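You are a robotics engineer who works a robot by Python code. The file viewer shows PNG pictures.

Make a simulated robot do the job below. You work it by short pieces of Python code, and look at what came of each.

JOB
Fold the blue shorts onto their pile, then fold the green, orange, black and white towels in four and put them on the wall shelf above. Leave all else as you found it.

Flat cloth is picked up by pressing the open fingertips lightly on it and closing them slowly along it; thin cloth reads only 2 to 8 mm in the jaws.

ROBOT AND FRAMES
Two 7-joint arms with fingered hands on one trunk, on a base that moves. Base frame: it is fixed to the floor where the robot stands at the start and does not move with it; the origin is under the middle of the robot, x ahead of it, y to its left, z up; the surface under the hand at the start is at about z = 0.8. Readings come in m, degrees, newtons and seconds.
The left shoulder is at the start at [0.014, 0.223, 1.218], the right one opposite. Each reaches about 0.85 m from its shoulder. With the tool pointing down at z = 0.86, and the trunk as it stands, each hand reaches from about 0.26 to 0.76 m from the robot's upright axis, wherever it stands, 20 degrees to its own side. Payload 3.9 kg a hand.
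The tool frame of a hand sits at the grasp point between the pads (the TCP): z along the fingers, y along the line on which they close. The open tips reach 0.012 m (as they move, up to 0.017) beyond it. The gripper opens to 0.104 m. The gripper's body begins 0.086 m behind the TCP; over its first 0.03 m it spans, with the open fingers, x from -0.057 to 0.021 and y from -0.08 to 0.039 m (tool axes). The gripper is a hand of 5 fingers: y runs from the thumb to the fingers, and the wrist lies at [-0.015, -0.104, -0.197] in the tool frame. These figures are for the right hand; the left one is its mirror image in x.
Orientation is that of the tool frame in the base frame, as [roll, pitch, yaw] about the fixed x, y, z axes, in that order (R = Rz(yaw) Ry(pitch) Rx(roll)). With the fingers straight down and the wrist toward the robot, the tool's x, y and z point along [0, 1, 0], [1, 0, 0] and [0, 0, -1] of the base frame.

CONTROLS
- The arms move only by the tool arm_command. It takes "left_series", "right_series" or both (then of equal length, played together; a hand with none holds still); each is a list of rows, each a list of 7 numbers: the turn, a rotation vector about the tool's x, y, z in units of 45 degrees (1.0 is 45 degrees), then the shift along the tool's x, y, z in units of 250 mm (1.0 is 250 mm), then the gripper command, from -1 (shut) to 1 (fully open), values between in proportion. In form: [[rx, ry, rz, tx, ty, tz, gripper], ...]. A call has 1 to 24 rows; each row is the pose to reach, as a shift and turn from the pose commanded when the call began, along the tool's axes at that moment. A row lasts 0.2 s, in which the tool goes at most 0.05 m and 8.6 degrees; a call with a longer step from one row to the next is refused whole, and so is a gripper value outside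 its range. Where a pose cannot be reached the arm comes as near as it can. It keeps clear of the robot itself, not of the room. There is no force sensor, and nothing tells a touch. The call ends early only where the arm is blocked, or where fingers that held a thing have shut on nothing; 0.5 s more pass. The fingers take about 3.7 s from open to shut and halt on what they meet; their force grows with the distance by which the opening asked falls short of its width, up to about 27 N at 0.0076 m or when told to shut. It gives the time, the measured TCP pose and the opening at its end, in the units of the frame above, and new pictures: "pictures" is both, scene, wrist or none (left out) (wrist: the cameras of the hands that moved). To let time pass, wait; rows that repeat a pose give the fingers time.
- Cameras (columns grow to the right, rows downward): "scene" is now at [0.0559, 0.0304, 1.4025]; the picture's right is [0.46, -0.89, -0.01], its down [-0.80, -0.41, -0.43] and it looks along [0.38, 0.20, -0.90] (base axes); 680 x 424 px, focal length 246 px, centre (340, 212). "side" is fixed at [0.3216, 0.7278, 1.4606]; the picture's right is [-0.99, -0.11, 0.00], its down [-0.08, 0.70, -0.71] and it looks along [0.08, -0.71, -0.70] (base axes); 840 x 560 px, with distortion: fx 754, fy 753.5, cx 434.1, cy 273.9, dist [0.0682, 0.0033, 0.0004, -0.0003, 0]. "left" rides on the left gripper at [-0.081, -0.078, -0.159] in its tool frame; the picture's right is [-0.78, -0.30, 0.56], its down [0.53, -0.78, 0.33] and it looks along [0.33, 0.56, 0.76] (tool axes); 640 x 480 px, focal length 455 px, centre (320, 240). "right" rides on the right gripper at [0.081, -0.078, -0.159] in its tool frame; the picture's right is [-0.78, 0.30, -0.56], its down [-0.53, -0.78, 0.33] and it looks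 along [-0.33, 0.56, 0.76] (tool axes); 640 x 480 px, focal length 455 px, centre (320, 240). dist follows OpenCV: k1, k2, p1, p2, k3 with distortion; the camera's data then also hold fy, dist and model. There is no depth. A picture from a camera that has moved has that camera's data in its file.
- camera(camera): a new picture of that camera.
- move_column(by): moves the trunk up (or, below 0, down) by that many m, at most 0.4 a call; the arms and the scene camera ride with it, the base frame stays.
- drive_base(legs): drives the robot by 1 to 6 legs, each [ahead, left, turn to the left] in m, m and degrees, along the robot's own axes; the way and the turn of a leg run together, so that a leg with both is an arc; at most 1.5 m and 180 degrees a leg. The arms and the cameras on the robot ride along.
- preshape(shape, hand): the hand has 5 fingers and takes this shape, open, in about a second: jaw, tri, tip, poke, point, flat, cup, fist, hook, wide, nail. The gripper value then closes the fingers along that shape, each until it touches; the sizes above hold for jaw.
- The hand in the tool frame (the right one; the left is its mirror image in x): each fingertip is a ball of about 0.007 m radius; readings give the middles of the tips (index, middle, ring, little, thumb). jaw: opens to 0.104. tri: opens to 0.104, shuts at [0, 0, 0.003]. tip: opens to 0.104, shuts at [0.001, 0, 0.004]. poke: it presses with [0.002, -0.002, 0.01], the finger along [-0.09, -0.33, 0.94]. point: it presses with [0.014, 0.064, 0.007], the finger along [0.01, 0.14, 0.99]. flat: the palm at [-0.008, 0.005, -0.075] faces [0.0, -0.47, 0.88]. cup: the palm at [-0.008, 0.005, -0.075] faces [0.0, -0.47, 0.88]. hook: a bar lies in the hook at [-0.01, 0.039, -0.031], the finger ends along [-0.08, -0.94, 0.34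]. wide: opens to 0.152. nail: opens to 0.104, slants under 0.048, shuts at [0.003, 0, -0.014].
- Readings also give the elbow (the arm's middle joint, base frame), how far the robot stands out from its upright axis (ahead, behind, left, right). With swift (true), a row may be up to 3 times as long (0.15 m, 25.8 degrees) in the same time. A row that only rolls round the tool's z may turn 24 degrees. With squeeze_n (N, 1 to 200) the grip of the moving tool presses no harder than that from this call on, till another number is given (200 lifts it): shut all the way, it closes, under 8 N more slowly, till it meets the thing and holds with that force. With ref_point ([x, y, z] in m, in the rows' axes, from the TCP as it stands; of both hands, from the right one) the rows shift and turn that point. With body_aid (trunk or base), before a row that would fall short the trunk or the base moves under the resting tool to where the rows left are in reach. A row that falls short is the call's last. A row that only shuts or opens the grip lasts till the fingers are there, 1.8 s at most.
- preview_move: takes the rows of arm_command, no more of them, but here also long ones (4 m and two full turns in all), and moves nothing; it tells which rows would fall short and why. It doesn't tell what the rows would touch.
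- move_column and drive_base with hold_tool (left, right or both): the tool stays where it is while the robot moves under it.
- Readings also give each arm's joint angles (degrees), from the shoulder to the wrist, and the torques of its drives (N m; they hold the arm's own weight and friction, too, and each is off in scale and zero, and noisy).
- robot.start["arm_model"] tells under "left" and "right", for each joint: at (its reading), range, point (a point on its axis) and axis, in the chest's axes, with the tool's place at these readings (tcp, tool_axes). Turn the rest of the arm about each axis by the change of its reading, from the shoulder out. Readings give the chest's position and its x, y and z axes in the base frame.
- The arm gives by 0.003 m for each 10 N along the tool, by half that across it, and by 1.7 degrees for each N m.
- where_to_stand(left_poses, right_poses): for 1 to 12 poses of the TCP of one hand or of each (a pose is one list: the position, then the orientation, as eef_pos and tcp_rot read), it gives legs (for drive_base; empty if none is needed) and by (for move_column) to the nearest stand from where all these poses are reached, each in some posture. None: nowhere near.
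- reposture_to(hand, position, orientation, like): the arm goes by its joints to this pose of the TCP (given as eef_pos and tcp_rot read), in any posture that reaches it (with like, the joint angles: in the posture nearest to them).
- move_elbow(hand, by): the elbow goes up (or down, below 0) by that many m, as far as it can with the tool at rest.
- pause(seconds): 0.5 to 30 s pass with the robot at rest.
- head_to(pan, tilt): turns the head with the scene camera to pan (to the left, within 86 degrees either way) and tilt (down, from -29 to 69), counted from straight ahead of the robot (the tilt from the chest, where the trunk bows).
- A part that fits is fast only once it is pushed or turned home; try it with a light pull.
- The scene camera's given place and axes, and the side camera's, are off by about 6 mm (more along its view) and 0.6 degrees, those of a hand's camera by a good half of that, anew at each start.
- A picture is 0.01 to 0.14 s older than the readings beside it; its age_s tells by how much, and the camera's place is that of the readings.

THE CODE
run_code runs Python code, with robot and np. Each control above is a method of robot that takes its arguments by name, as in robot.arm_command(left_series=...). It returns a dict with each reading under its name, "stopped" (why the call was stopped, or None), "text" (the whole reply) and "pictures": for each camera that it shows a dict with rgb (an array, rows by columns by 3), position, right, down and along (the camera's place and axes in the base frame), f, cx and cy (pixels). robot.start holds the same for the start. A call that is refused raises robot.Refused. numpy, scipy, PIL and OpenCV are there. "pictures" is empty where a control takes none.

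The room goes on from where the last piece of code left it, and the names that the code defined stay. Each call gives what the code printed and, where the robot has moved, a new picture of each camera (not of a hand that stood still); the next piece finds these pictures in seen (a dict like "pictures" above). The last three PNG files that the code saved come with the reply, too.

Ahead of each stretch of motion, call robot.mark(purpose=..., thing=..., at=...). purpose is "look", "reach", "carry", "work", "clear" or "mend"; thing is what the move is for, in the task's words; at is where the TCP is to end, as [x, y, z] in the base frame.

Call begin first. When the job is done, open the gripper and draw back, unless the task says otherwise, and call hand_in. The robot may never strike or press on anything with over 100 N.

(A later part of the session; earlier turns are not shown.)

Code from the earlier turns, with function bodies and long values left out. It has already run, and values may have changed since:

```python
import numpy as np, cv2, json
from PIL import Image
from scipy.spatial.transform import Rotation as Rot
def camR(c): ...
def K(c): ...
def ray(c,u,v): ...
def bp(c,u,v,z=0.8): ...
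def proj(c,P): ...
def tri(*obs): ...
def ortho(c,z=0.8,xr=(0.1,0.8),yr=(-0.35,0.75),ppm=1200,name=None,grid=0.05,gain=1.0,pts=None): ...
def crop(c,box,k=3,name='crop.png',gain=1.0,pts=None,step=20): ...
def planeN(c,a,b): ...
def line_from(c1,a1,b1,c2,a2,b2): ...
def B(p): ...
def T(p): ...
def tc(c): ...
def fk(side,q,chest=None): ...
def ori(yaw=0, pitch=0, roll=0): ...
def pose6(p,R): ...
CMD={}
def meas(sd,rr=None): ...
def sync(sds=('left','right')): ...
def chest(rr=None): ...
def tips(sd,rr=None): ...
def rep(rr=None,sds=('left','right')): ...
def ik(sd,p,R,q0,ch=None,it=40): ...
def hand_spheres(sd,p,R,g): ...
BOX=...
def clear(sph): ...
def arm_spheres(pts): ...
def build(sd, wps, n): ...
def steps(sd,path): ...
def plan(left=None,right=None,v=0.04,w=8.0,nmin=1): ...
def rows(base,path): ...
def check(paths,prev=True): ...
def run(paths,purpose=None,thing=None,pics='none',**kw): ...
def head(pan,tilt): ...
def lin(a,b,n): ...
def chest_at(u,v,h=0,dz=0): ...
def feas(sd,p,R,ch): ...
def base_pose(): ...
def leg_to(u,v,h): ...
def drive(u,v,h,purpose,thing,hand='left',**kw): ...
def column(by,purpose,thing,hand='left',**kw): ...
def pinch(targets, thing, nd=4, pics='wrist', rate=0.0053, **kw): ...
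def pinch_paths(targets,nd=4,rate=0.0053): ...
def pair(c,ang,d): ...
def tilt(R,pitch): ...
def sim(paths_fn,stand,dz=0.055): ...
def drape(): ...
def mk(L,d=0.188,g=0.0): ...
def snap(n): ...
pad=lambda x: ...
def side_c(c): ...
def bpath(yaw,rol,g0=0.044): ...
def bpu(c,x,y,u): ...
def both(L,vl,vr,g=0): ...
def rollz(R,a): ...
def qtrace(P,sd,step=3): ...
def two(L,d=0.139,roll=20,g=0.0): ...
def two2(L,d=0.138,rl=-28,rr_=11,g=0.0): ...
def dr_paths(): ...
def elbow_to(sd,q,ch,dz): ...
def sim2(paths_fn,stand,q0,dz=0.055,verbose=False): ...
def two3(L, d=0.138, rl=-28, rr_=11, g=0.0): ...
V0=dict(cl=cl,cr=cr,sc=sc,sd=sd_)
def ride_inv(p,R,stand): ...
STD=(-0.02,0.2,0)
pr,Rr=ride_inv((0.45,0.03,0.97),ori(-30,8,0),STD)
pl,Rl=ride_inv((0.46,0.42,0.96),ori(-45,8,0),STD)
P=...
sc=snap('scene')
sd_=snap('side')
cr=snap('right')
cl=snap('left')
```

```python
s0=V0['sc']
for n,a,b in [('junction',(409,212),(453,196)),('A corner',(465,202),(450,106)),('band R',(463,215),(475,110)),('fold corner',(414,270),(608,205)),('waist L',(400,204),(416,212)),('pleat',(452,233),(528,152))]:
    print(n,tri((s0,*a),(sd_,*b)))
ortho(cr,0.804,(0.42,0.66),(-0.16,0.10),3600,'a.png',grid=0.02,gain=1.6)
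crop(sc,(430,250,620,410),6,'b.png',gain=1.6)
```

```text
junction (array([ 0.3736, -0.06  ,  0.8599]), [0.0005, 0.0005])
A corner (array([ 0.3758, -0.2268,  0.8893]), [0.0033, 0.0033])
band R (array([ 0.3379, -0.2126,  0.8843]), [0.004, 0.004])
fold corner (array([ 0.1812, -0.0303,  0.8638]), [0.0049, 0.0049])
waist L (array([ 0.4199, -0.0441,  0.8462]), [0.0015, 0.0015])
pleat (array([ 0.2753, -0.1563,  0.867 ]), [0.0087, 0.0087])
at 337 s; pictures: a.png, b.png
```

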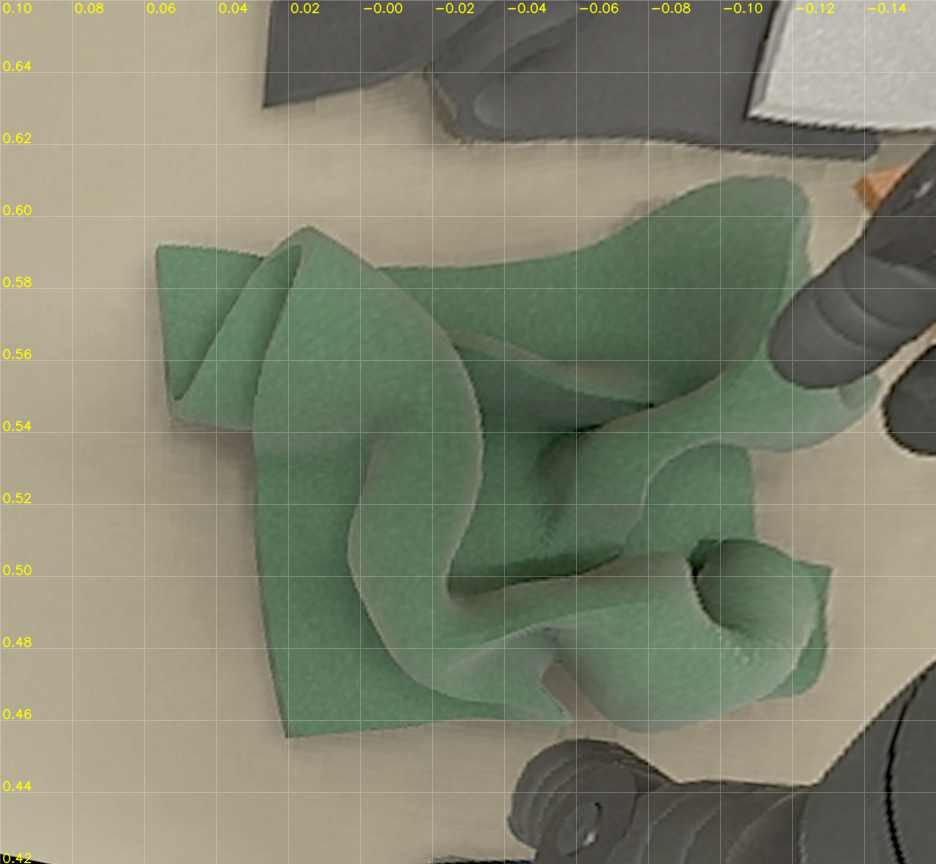

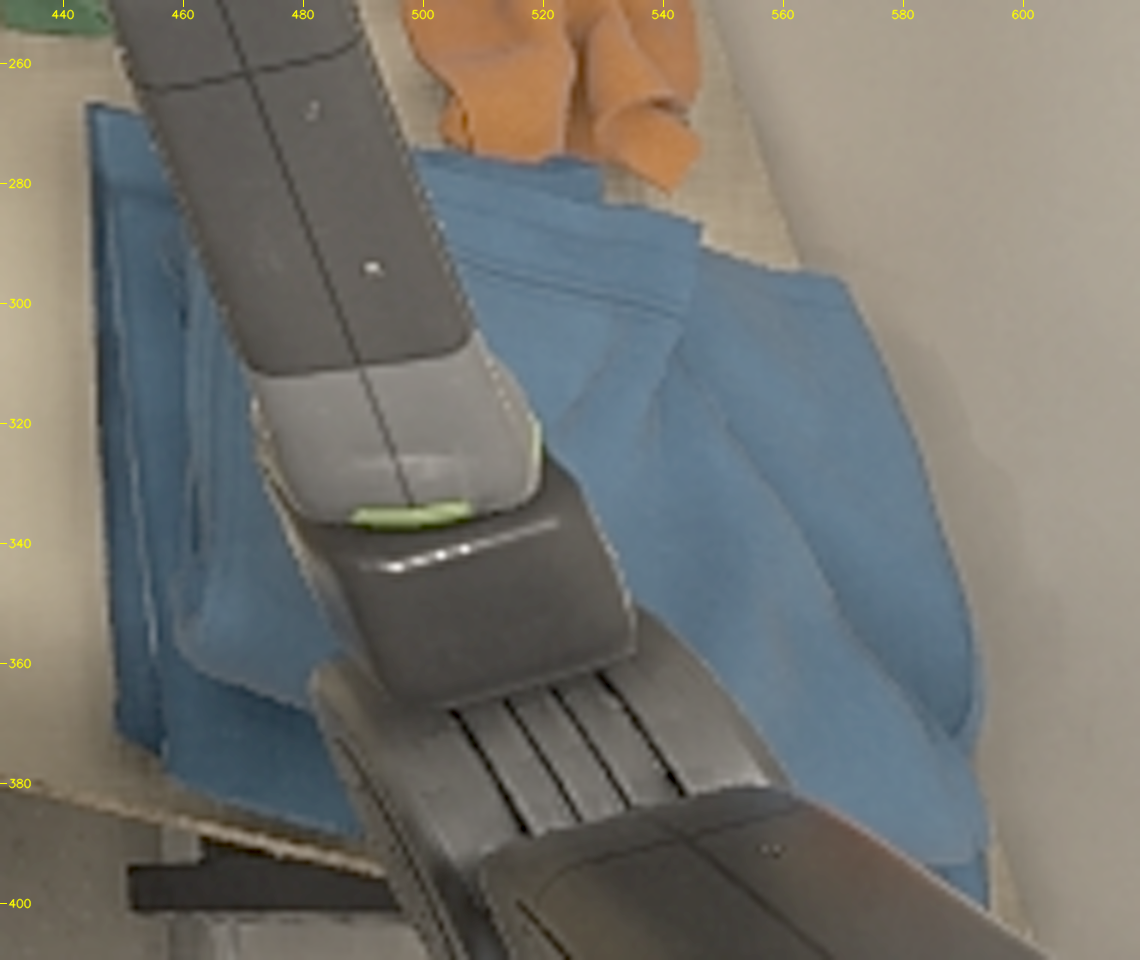

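```python
BOX['pile']=([0.15,-0.33,0.8],[0.42,-0.015,0.885])
def corner_paths(sd,tip,yaw,inside=0.028,out=0.011,z=0.8112,pit=7,rol=0,lat=0.0,via=None,keep=0.8,v=0.035,w=8.0,rate=0.0048):
    d=np.array([np.cos(np.radians(yaw)),np.sin(np.radians(yaw)),0]);x=np.array([-d[1],d[0],0])
    g=inside+out-0.0156;tip=np.array([tip[0],tip[1],z])+x*lat
    dn=tip+d*(inside-out)/2;en=dn+d*g/2*keep
    R=ori(yaw,pit,rol);Re=ori(yaw,pit*0.5,rol)
    W=(via or [])+[(dn-d*0.006+[0,0,0.035],R,g),(dn,R,g)]
    P1=plan(**{sd:W},v=v,w=w)[sd]
    # slow the last step
    a=(dn,R,g);b=(en,Re,0.0)
    return P1+lin(a,b,int(np.ceil(g/rate)))+[b]*2
P={'right':corner_paths('right',(0.4565,0.0205),-45,v=0.03)}
check(P)
```

```text
right 14 rows ikerr 0.0001 q [ 17.   8. -28.  88. -23. -87.  71.] elbow [ 0.108 -0.057  0.97 ] {'table': (0.044, 'f'), 'pile': (-0.005, 'knuckle')}
preview: every row is in reach
right fingertips at the last pose, as now bent (base frame): [[0.494, 0.047, 0.809], [0.483, 0.033, 0.809], [0.473, 0.021, 0.813], [0.465, 0.007, 0.825], [0.439, 0.082, 0.806]]
at 337 s; pictures: scene, side
```

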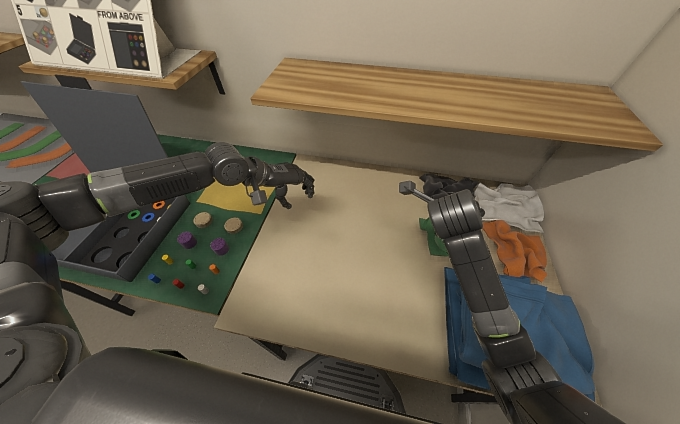

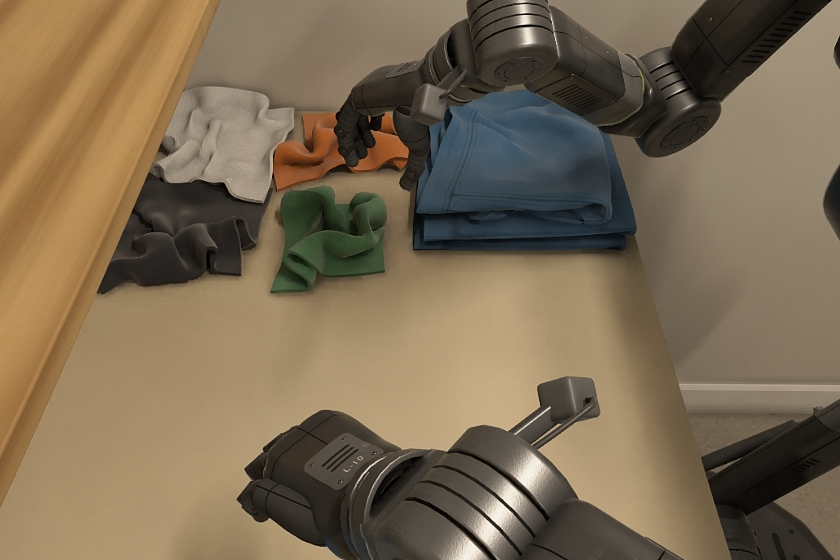

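```python
rr=run(P,'reach','green towel');rep(sds=['right']);print(rr['right_fingertips'])
cr=snap('right');sd_=snap('side')
crop(cr,(160,180,440,440),4,'a.png',gain=1.7);crop(sd_,(260,170,440,310),6,'b.png',gain=1.5)
```

```text
t 340.1 stopped None base [-0.0154  0.1982] 0.2 chest [-0.0472  0.2013  1.2749]
  right p [0.4692 0.0077 0.8152] err [ 0.0001 -0.0002  0.004 ] rot err 0.5 gap 0.0 elbow [ 0.1174 -0.0802  0.977 ]
    q [19.8, 11.9, -33.6, 88.7, -19.1, -88.6, 75.1] tq [7.15, 0.07, 1.62, 3.58, 0.29, -0.15, -0.11]
[[0.007, 0.0046, 0.0046], [-0.011, 0.0029, 0.0049], [-0.0274, 0.0, 0.0005], [-0.0439, 0.0026, -0.0127], [0.0001, -0.0038, 0.0042]]
at 340 s; pictures: scene, right, side, a.png, b.png
```

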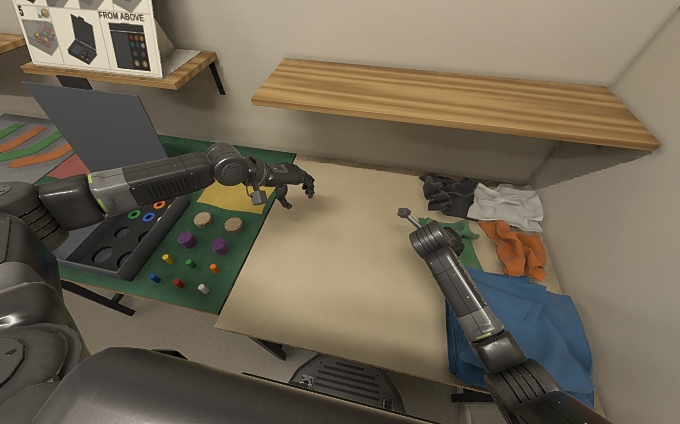

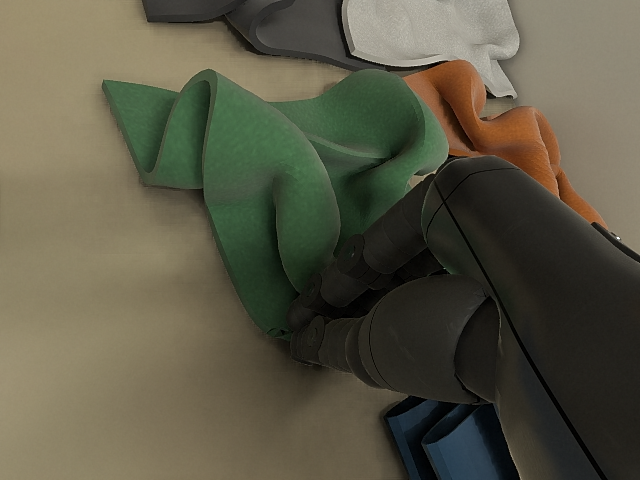

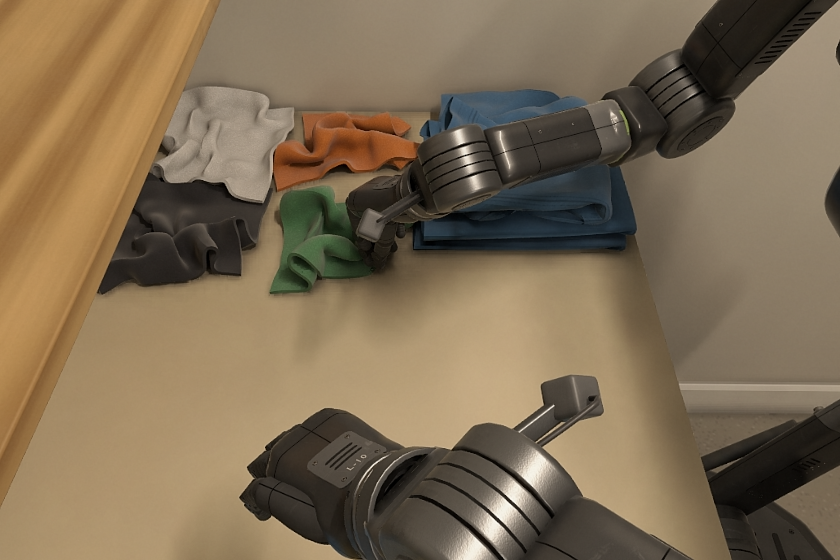

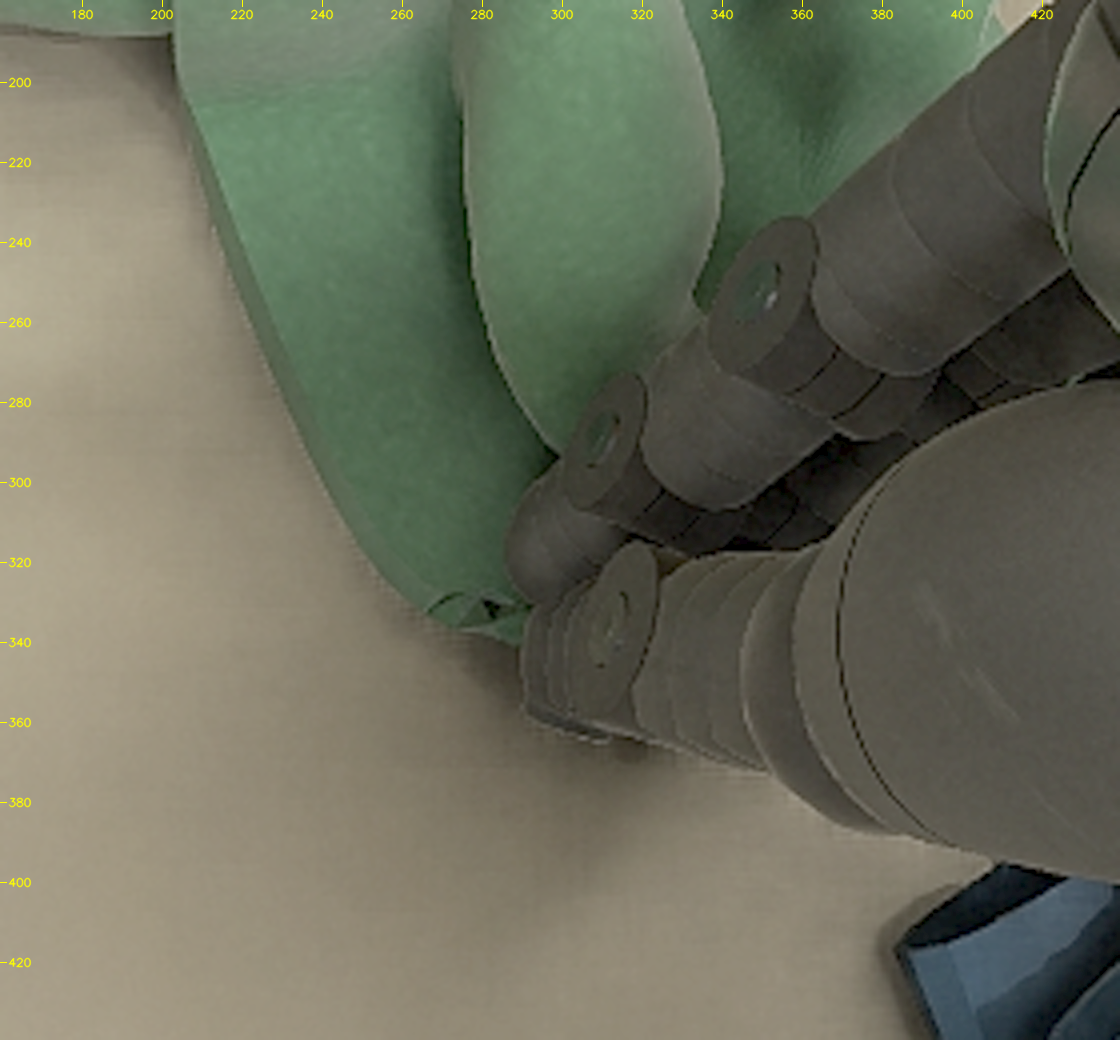

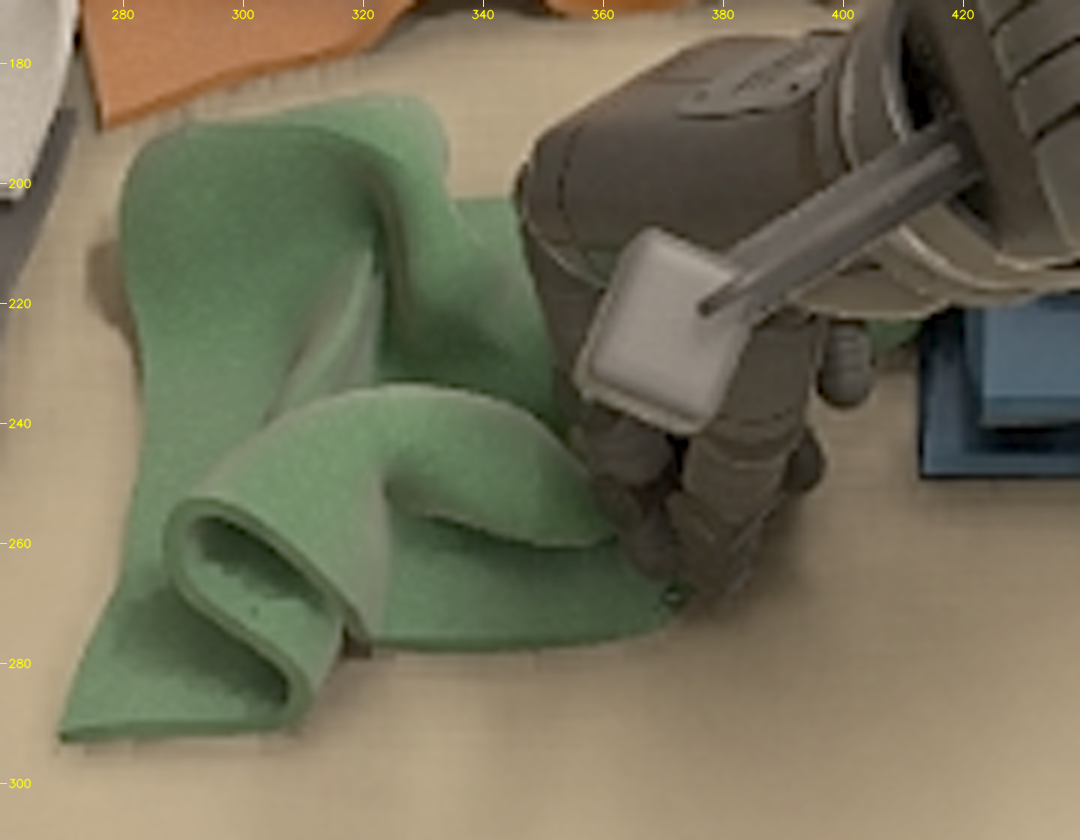

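```python
p,R,g=CMD['right']
P=plan(right=[(p+[-0.004,0.01,0.032],R,0.0)],v=0.015)
rr=run(P,'carry','green towel');rep(sds=['right']);print(rr['right_fingertips'])
cr=snap('right');sd_=snap('side')
crop(cr,(160,180,440,440),4,'a.png',gain=1.7);crop(sd_,(260,170,440,310),6,'b.png',gain=1.5)
```

```text
STOPPED stopped in row 3 (right hand): the held thing left the tool; the commanded pose is now the measured one
t 341.2 stopped stopped in row 3 (right hand): the held thing left the tool; the commanded pose is now the measured one base [-0.0154  0.1982] 0.2 chest [-0.0463  0.2013  1.2749]
  left p [0.4644 0.4192 0.9595] err [-0.0008 -0.0003  0.0004] rot err 0.1 gap 0.0484 elbow [0.1471 0.7036 1.203 ]
    q [63.7, 62.2, -80.6, 103.4, 78.7, -34.2, -5.3] tq [17.03, 5.64, 8.05, 1.93, -0.02, 1.29, 0.04]
  right p [0.4642 0.0171 0.8433] err [-0.001  -0.0008  0.0001] rot err 0.3 gap 0.0 elbow [ 0.121  -0.0756  0.978 ]
    q [20.3, 11.1, -33.4, 93.5, -19.3, -94.0, 72.9] tq [10.8, -0.68, 2.5, 6.18, -0.86, 0.13, -0.04]
t 341.2 stopped stopped in row 3 (right hand): the held thing left the tool; the commanded pose is now the measured one base [-0.0154  0.1982] 0.2 chest [-0.0463  0.2013  1.2749]
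  right p [0.4642 0.0171 0.8433] err [0. 0. 0.] rot err 0.0 gap 0.0 elbow [ 0.121  -0.0756  0.978 ]
    q [20.3, 11.1, -33.4, 93.5, -19.3, -94.0, 72.9] tq [10.8, -0.68, 2.5, 6.18, -0.86, 0.13, -0.04]
[[0.0084, 0.0031, 0.0041], [-0.0126, 0.0004, 0.0034], [-0.0274, 0.0, 0.0005], [-0.0439, 0.0026, -0.0127], [-0.0022, 0.0063, 0.0014]]
at 341 s; pictures: scene, right, side, a.png, b.png
```

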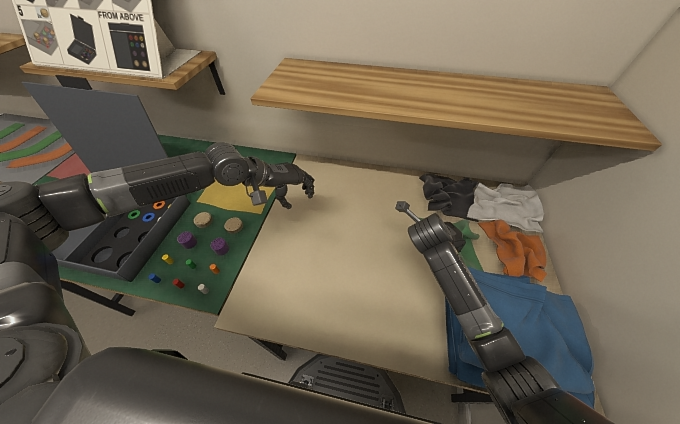

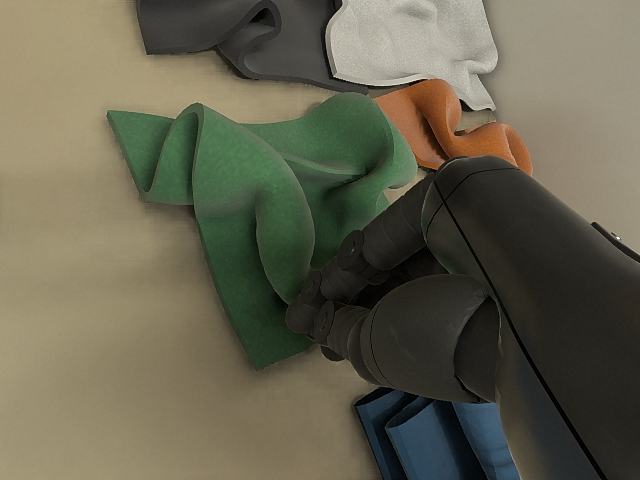

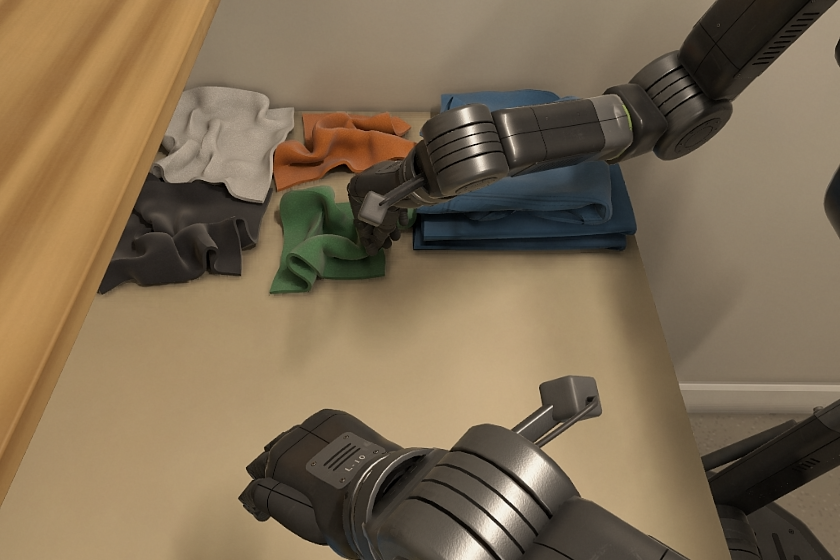

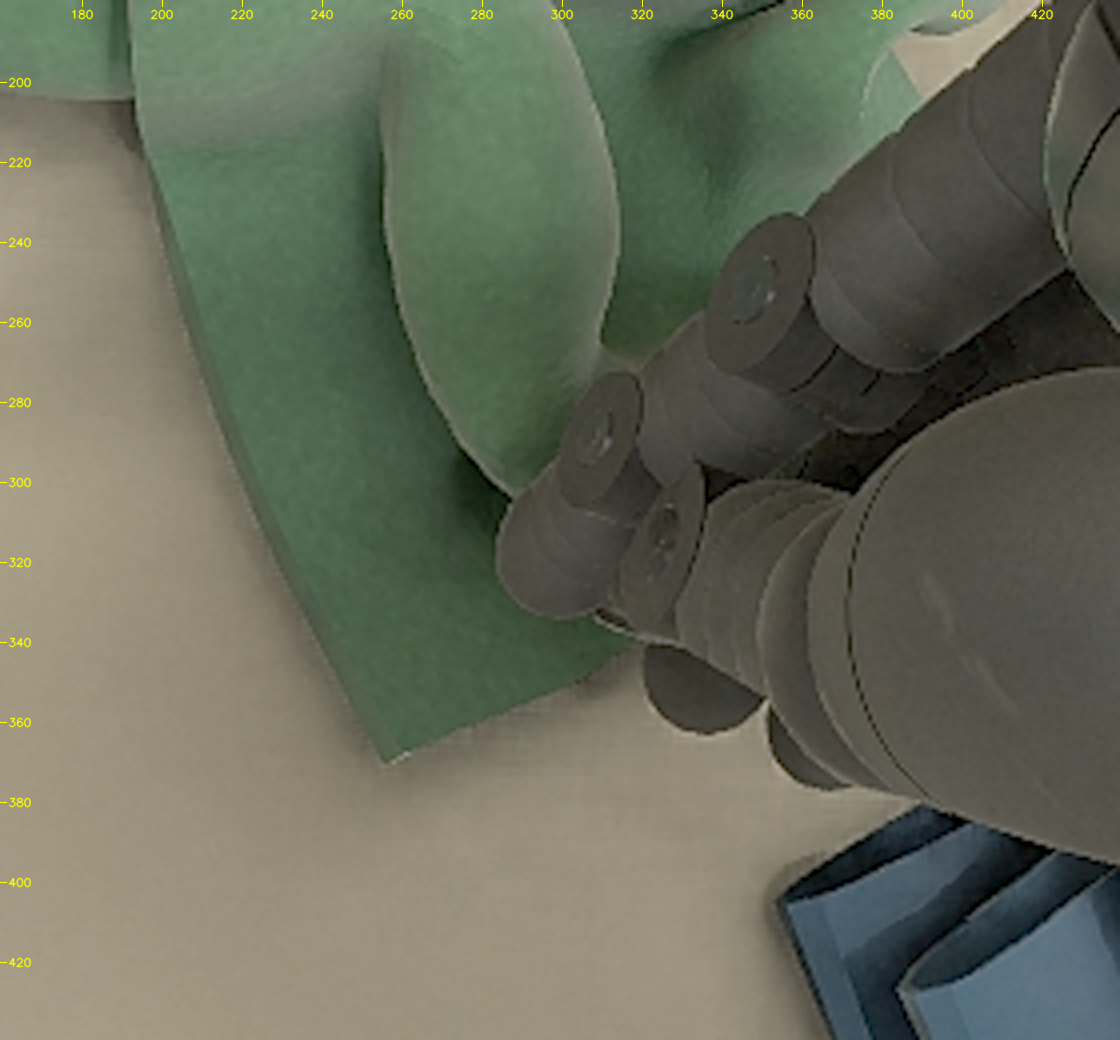

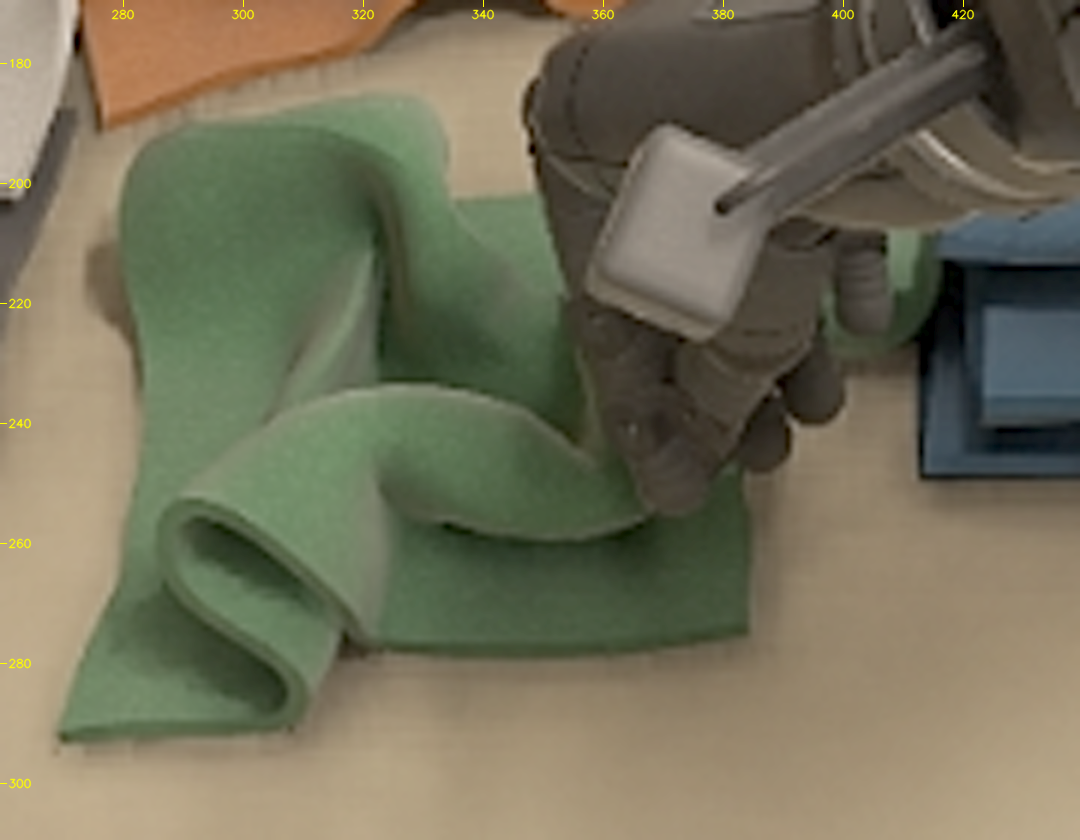

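```python
print(bp(cr,257,369,0.804))
def edge_pinch(sd,E,yaw,inside=0.05,out=0.012,zf=0.8105,zt=0.8075,rol=0,via=None,slide=0.0,keep=1.0,v=0.035,w=8.0,rate=0.0052,hover=0.035):
    # E: point on the cloth's edge; thumb starts `out` outside it, fingertips land `inside` it at ball height zf
    d=np.array([np.cos(np.radians(yaw)),np.sin(np.radians(yaw)),0]);span=inside+out;g=span-0.0156
    pit=np.degrees(np.arcsin((zf-zt)/span));R=ori(yaw,pit,rol)
    F=np.array([E[0],E[1],zf])+d*inside
    dn=F-R@np.array([0,span/2,0.004]);en=F-d*(1-keep)*span/2-R@np.array([0,0.010,0.0045])
    if slide: W=[(dn-d*(slide+0.004)+[0,0,hover],R,g),(dn-d*slide+[0,0,0.009],R,g),(dn+[0,0,0.005],R,g)]
    else: W=[(dn-d*0.004+[0,0,hover],R,g),(dn+[0,0,0.006],R,g)]
    P1=plan(**{sd:(via or [])+W},v=v,w=w)[sd]
    a=(dn,R,g);b=(en,R,0.0)
    return P1+[a]+lin(a,b,int(np.ceil(g/rate)))+[b]*2
P={'right':edge_pinch('right',(0.4555,0.024),-35,inside=0.053,slide=0.024,hover=0.03,v=0.012)}
print(len(P['right']));check(P)
```

```text
[0.4556 0.0275 0.804 ]
23
right 23 rows ikerr 0.0002 q [ 22.  15. -33.  87. -12. -81.  67.] elbow [ 0.126 -0.098  0.986] {'table': (0.046, 'f'), 'pile': (0.001, 'knuckle')}
preview: every row is in reach
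right fingertips at the last pose, as now bent (base frame): [[0.495, 0.061, 0.81], [0.483, 0.046, 0.811], [0.478, 0.03, 0.815], [0.472, 0.016, 0.827], [0.49, 0.054, 0.816]]
at 342 s; pictures: scene, side
```

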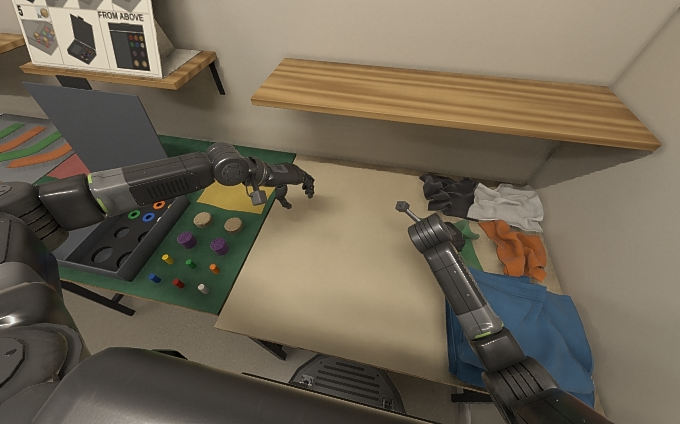

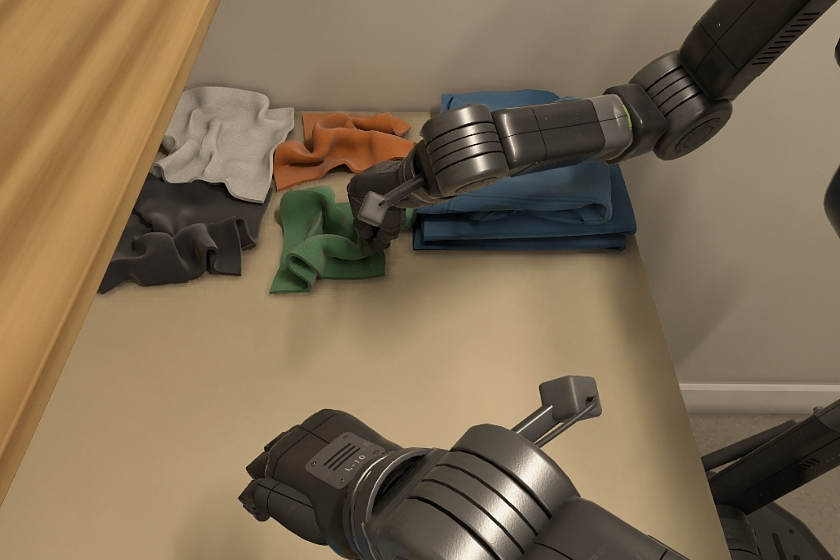

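```python
def edge_pinch(sd,E,yaw,inside=0.05,out=0.012,zf=0.8105,zt=0.8075,rol=0,via=None,slide=0.0,keep=1.0,v=0.035,w=8.0,rate=0.0052,hover=0.035,split=False):
    d=np.array([np.cos(np.radians(yaw)),np.sin(np.radians(yaw)),0]);span=inside+out;g=span-0.0156
    pit=np.degrees(np.arcsin((zf-zt)/span));R=ori(yaw,pit,rol)
    F=np.array([E[0],E[1],zf])+d*inside
    dn=F-R@np.array([0,span/2,0.004]);en=F-d*(1-keep)*span/2-R@np.array([0,0.010,0.0045])
    H=(dn-d*(slide+0.004)+[0,0,hover],R,g)
    P1=plan(**{sd:(via or [])+[H]},v=v,w=w,nmin=max(1,int(abs(g-CMD[sd][2])/0.0056)))[sd]
    sv=CMD[sd];CMD[sd]=H
    if slide: P2=build(sd,[(dn-d*slide+[0,0,0.009],R,g),(dn+[0,0,0.005],R,g)],4)
    else: P2=build(sd,[(dn+[0,0,0.005],R,g)],2)
    CMD[sd]=sv
    a=(dn,R,g);b=(en,R,0.0)
    P3=P2+[a]+lin(a,b,int(np.ceil(g/rate)))+[b]*2
    return (P1,P3) if split else P1+P3
P={'right':edge_pinch('right',(0.456,0.021),-35,inside=0.052,slide=0.024,hover=0.026)}
rr=run(P,'mend','green towel');rep(sds=['right']);print(rr['right_fingertips'])
cr=snap('right');sd_=snap('side')
crop(cr,(160,180,440,440),4,'a.png',gain=1.7);crop(sd_,(260,170,440,310),6,'b.png',gain=1.5)
```

```text
t 347.6 stopped None base [-0.0154  0.1982] 0.2 chest [-0.0463  0.2011  1.2749]
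  right p [ 0.4901 -0.003   0.8152] err [-0.0001 -0.      0.0007] rot err 0.3 gap 0.0029 elbow [ 0.1224 -0.098   0.984 ]
    q [21.0, 14.9, -32.1, 87.7, -12.6, -81.0, 66.1] tq [10.32, 1.22, 2.97, 5.7, -0.71, 0.09, -0.03]
[[0.005, 0.0077, 0.0037], [-0.0109, 0.0069, 0.0011], [-0.0268, 0.0065, -0.0001], [-0.0427, 0.0071, -0.0116], [-0.0003, 0.0042, -0.0021]]
at 348 s; pictures: scene, right, side, a.png, b.png
```

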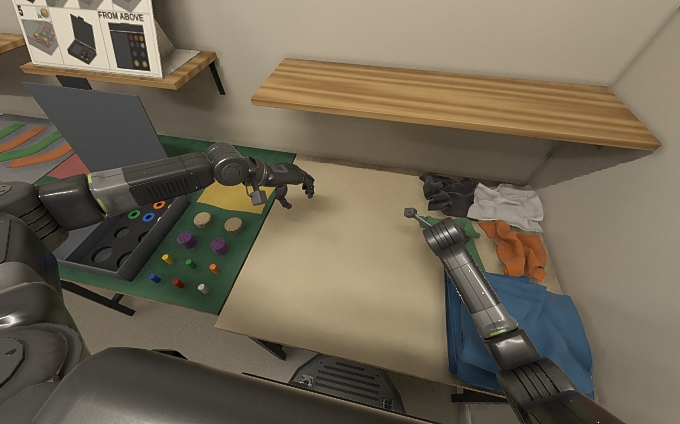

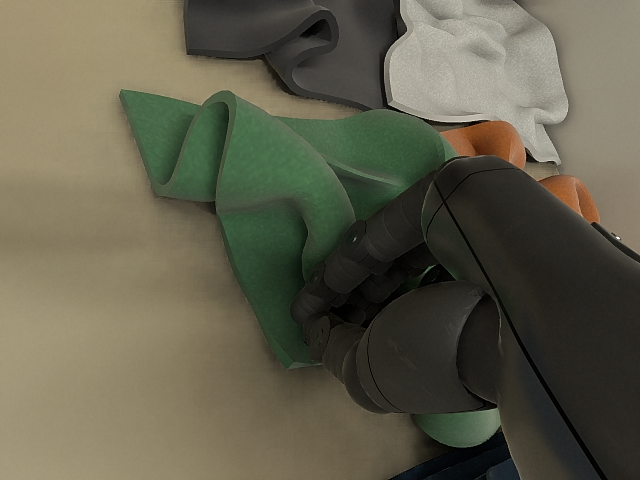

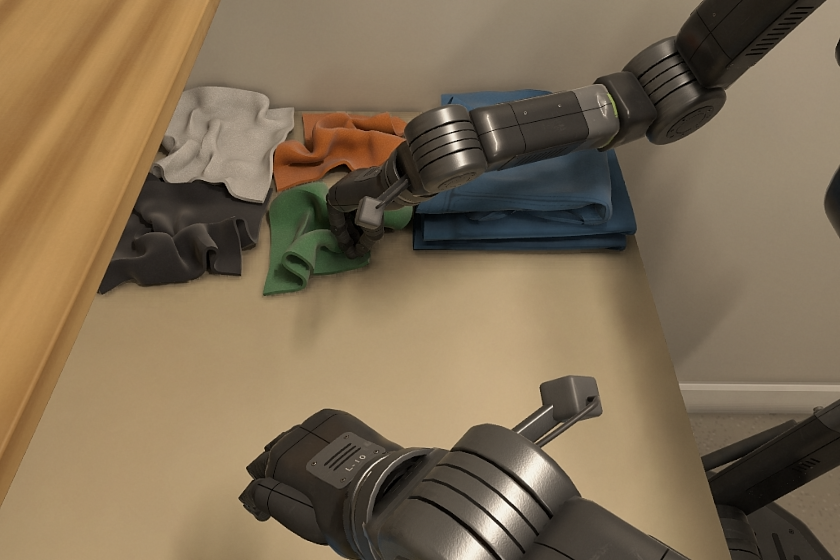

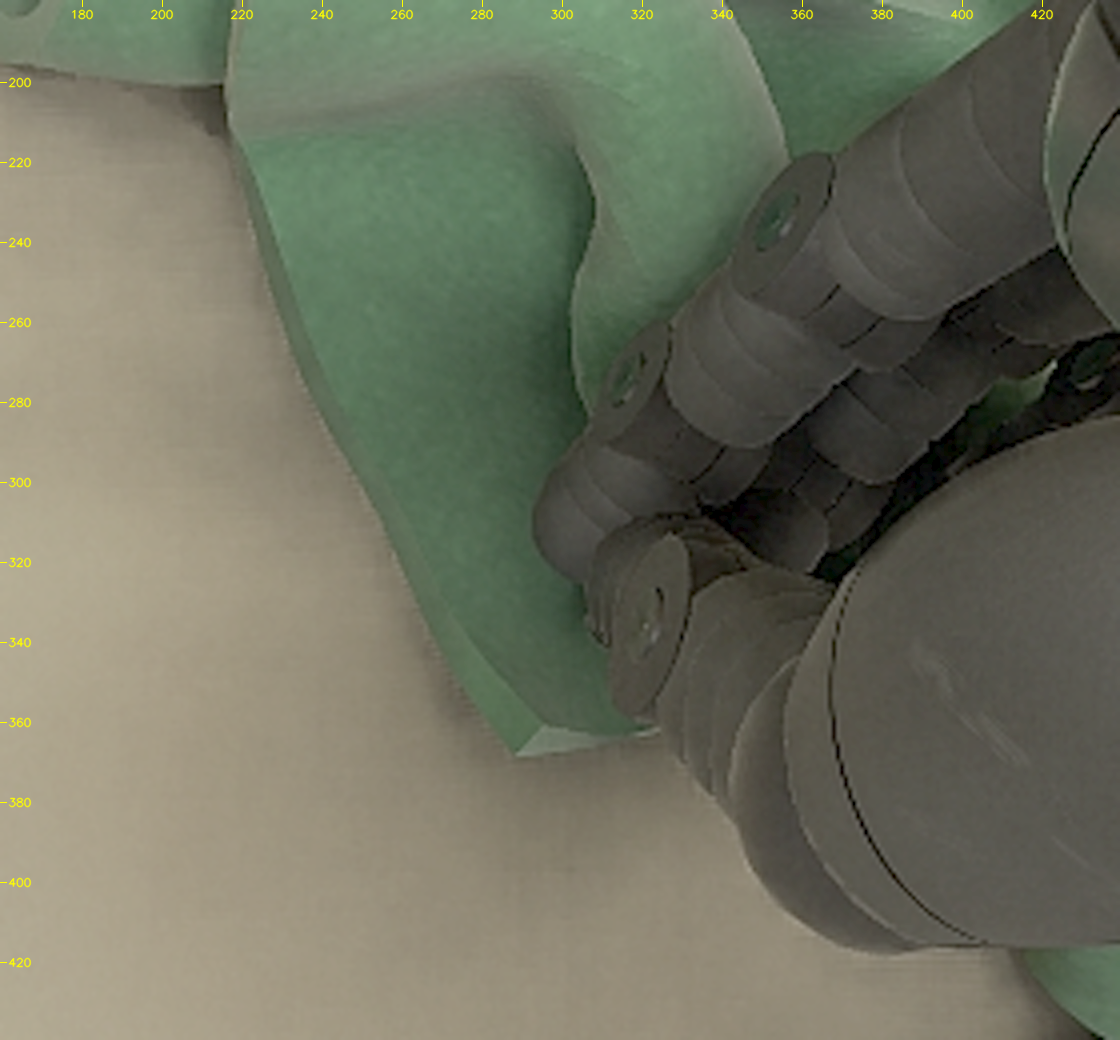

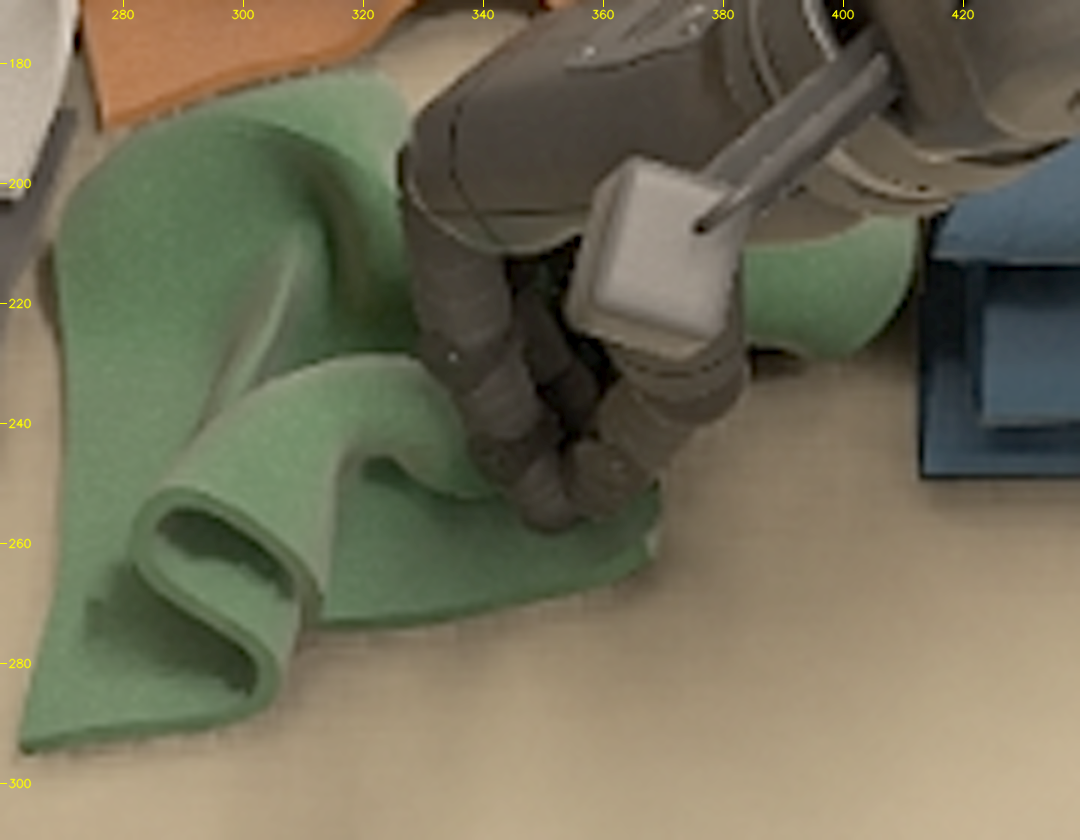

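```python
print(tips('right'))
print(bp(cr,291,364,0.804),tri((cr,291,364),(sd_,369,263)))
ortho(cr,0.804,(0.44,0.64),(-0.10,0.10),4500,'a.png',grid=0.02,gain=1.7,pts=tips('right'))
```

```text
[[ 0.4994 -0.0034  0.8119]
 [ 0.4895 -0.0159  0.8144]
 [ 0.4799 -0.0286  0.8155]
 [ 0.4708 -0.0417  0.827 ]
 [ 0.4933 -0.0056  0.8175]]
[0.4768 0.0051 0.804 ] (array([0.4777, 0.0104, 0.8119]), [0.0014, 0.0014])
at 348 s; pictures: a.png
```

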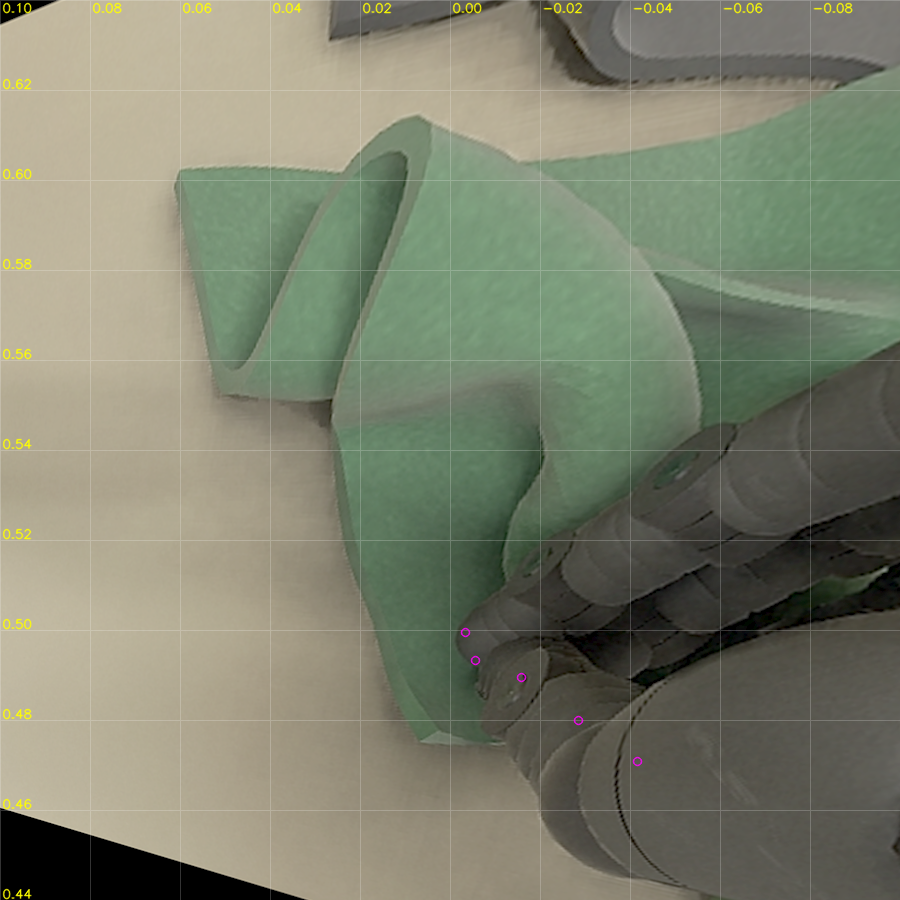

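```python
import inspect
print(BOX)
rep()
cs=snap('side');cc=snap('scene');cr=snap('right');cl=snap('left')
Image.fromarray(cs['rgb']).save('a.png');Image.fromarray(cr['rgb']).save('b.png');Image.fromarray(cc['rgb']).save('c.png')
```

```text
{'table': ([0.14, -0.35, 0.75], [0.84, 2, 0.8]), 'shelf': ([0.59, -0.35, 1.14], [0.85, 0.57, 1.172]), 'back': ([0.838, -1, 0], [1, 2, 2]), 'wall': ([-2, -1, 0], [1, -0.343, 2]), 'pile': ([0.15, -0.33, 0.8], [0.42, -0.015, 0.885])}
t 347.6 stopped None base [-0.0154  0.1982] 0.2 chest [-0.0463  0.2011  1.2749]
  left p [0.4644 0.4191 0.9594] err [-0.0009 -0.0004  0.0003] rot err 0.1 gap 0.0484 elbow [0.1471 0.7036 1.203 ]
    q [63.7, 62.2, -80.6, 103.4, 78.7, -34.2, -5.3] tq [17.05, 5.07, 7.89, 1.93, 0.04, 1.29, 0.1]
  right p [ 0.4901 -0.003   0.8152] err [-0.0001 -0.      0.0007] rot err 0.3 gap 0.0029 elbow [ 0.1224 -0.098   0.984 ]
    q [21.0, 14.9, -32.1, 87.7, -12.6, -81.0, 66.1] tq [10.32, 1.22, 2.97, 5.7, -0.71, 0.09, -0.03]
at 348 s; pictures: a.png, b.png, c.png
```

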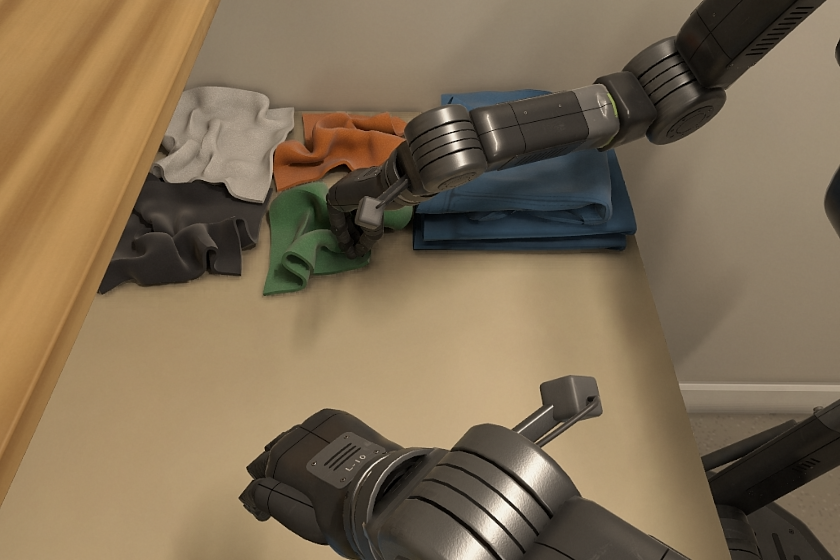

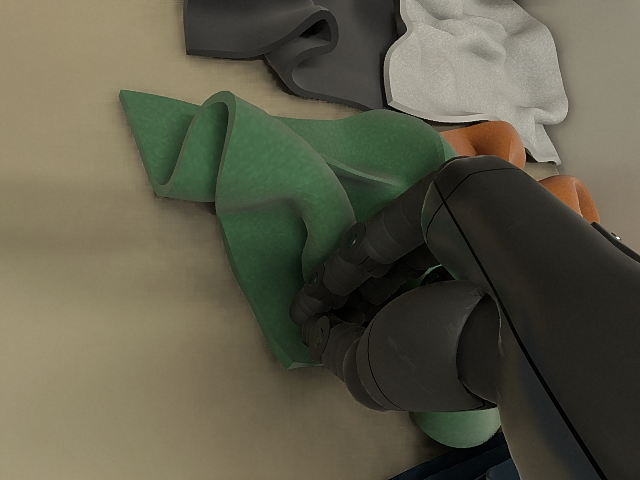

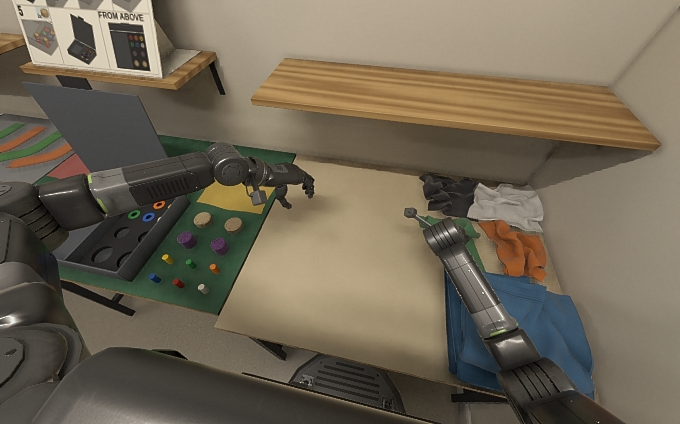

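```python
print(tips('right'))
crop(cs,(240,160,440,320),5,'a.png',gain=1.5,pts=list(tips('right')))
crop(cr,(100,60,520,460),2,'b.png',gain=1.6,pts=list(tips('right')))
for uv in [(287,367),(217,213),(120,91),(157,196),(305,280),(305,215)]:
    print(uv,bp(cr,*uv,0.806).round(3))
ortho(cr,0.806,(0.40,0.66),(-0.15,0.12),3000,'c.png',grid=0.02,gain=1.5);
```

```text
[[ 0.4994 -0.0034  0.8119]
 [ 0.4895 -0.0159  0.8144]
 [ 0.4799 -0.0286  0.8155]
 [ 0.4708 -0.0417  0.827 ]
 [ 0.4933 -0.0056  0.8175]]
(287, 367) [0.476 0.008 0.806]
(217, 213) [0.545 0.027 0.806]
(120, 91) [0.6   0.061 0.806]
(157, 196) [0.551 0.052 0.806]
(305, 280) [ 0.512 -0.011  0.806]
(305, 215) [ 0.545 -0.02   0.806]
at 348 s; pictures: a.png, b.png, c.png
```

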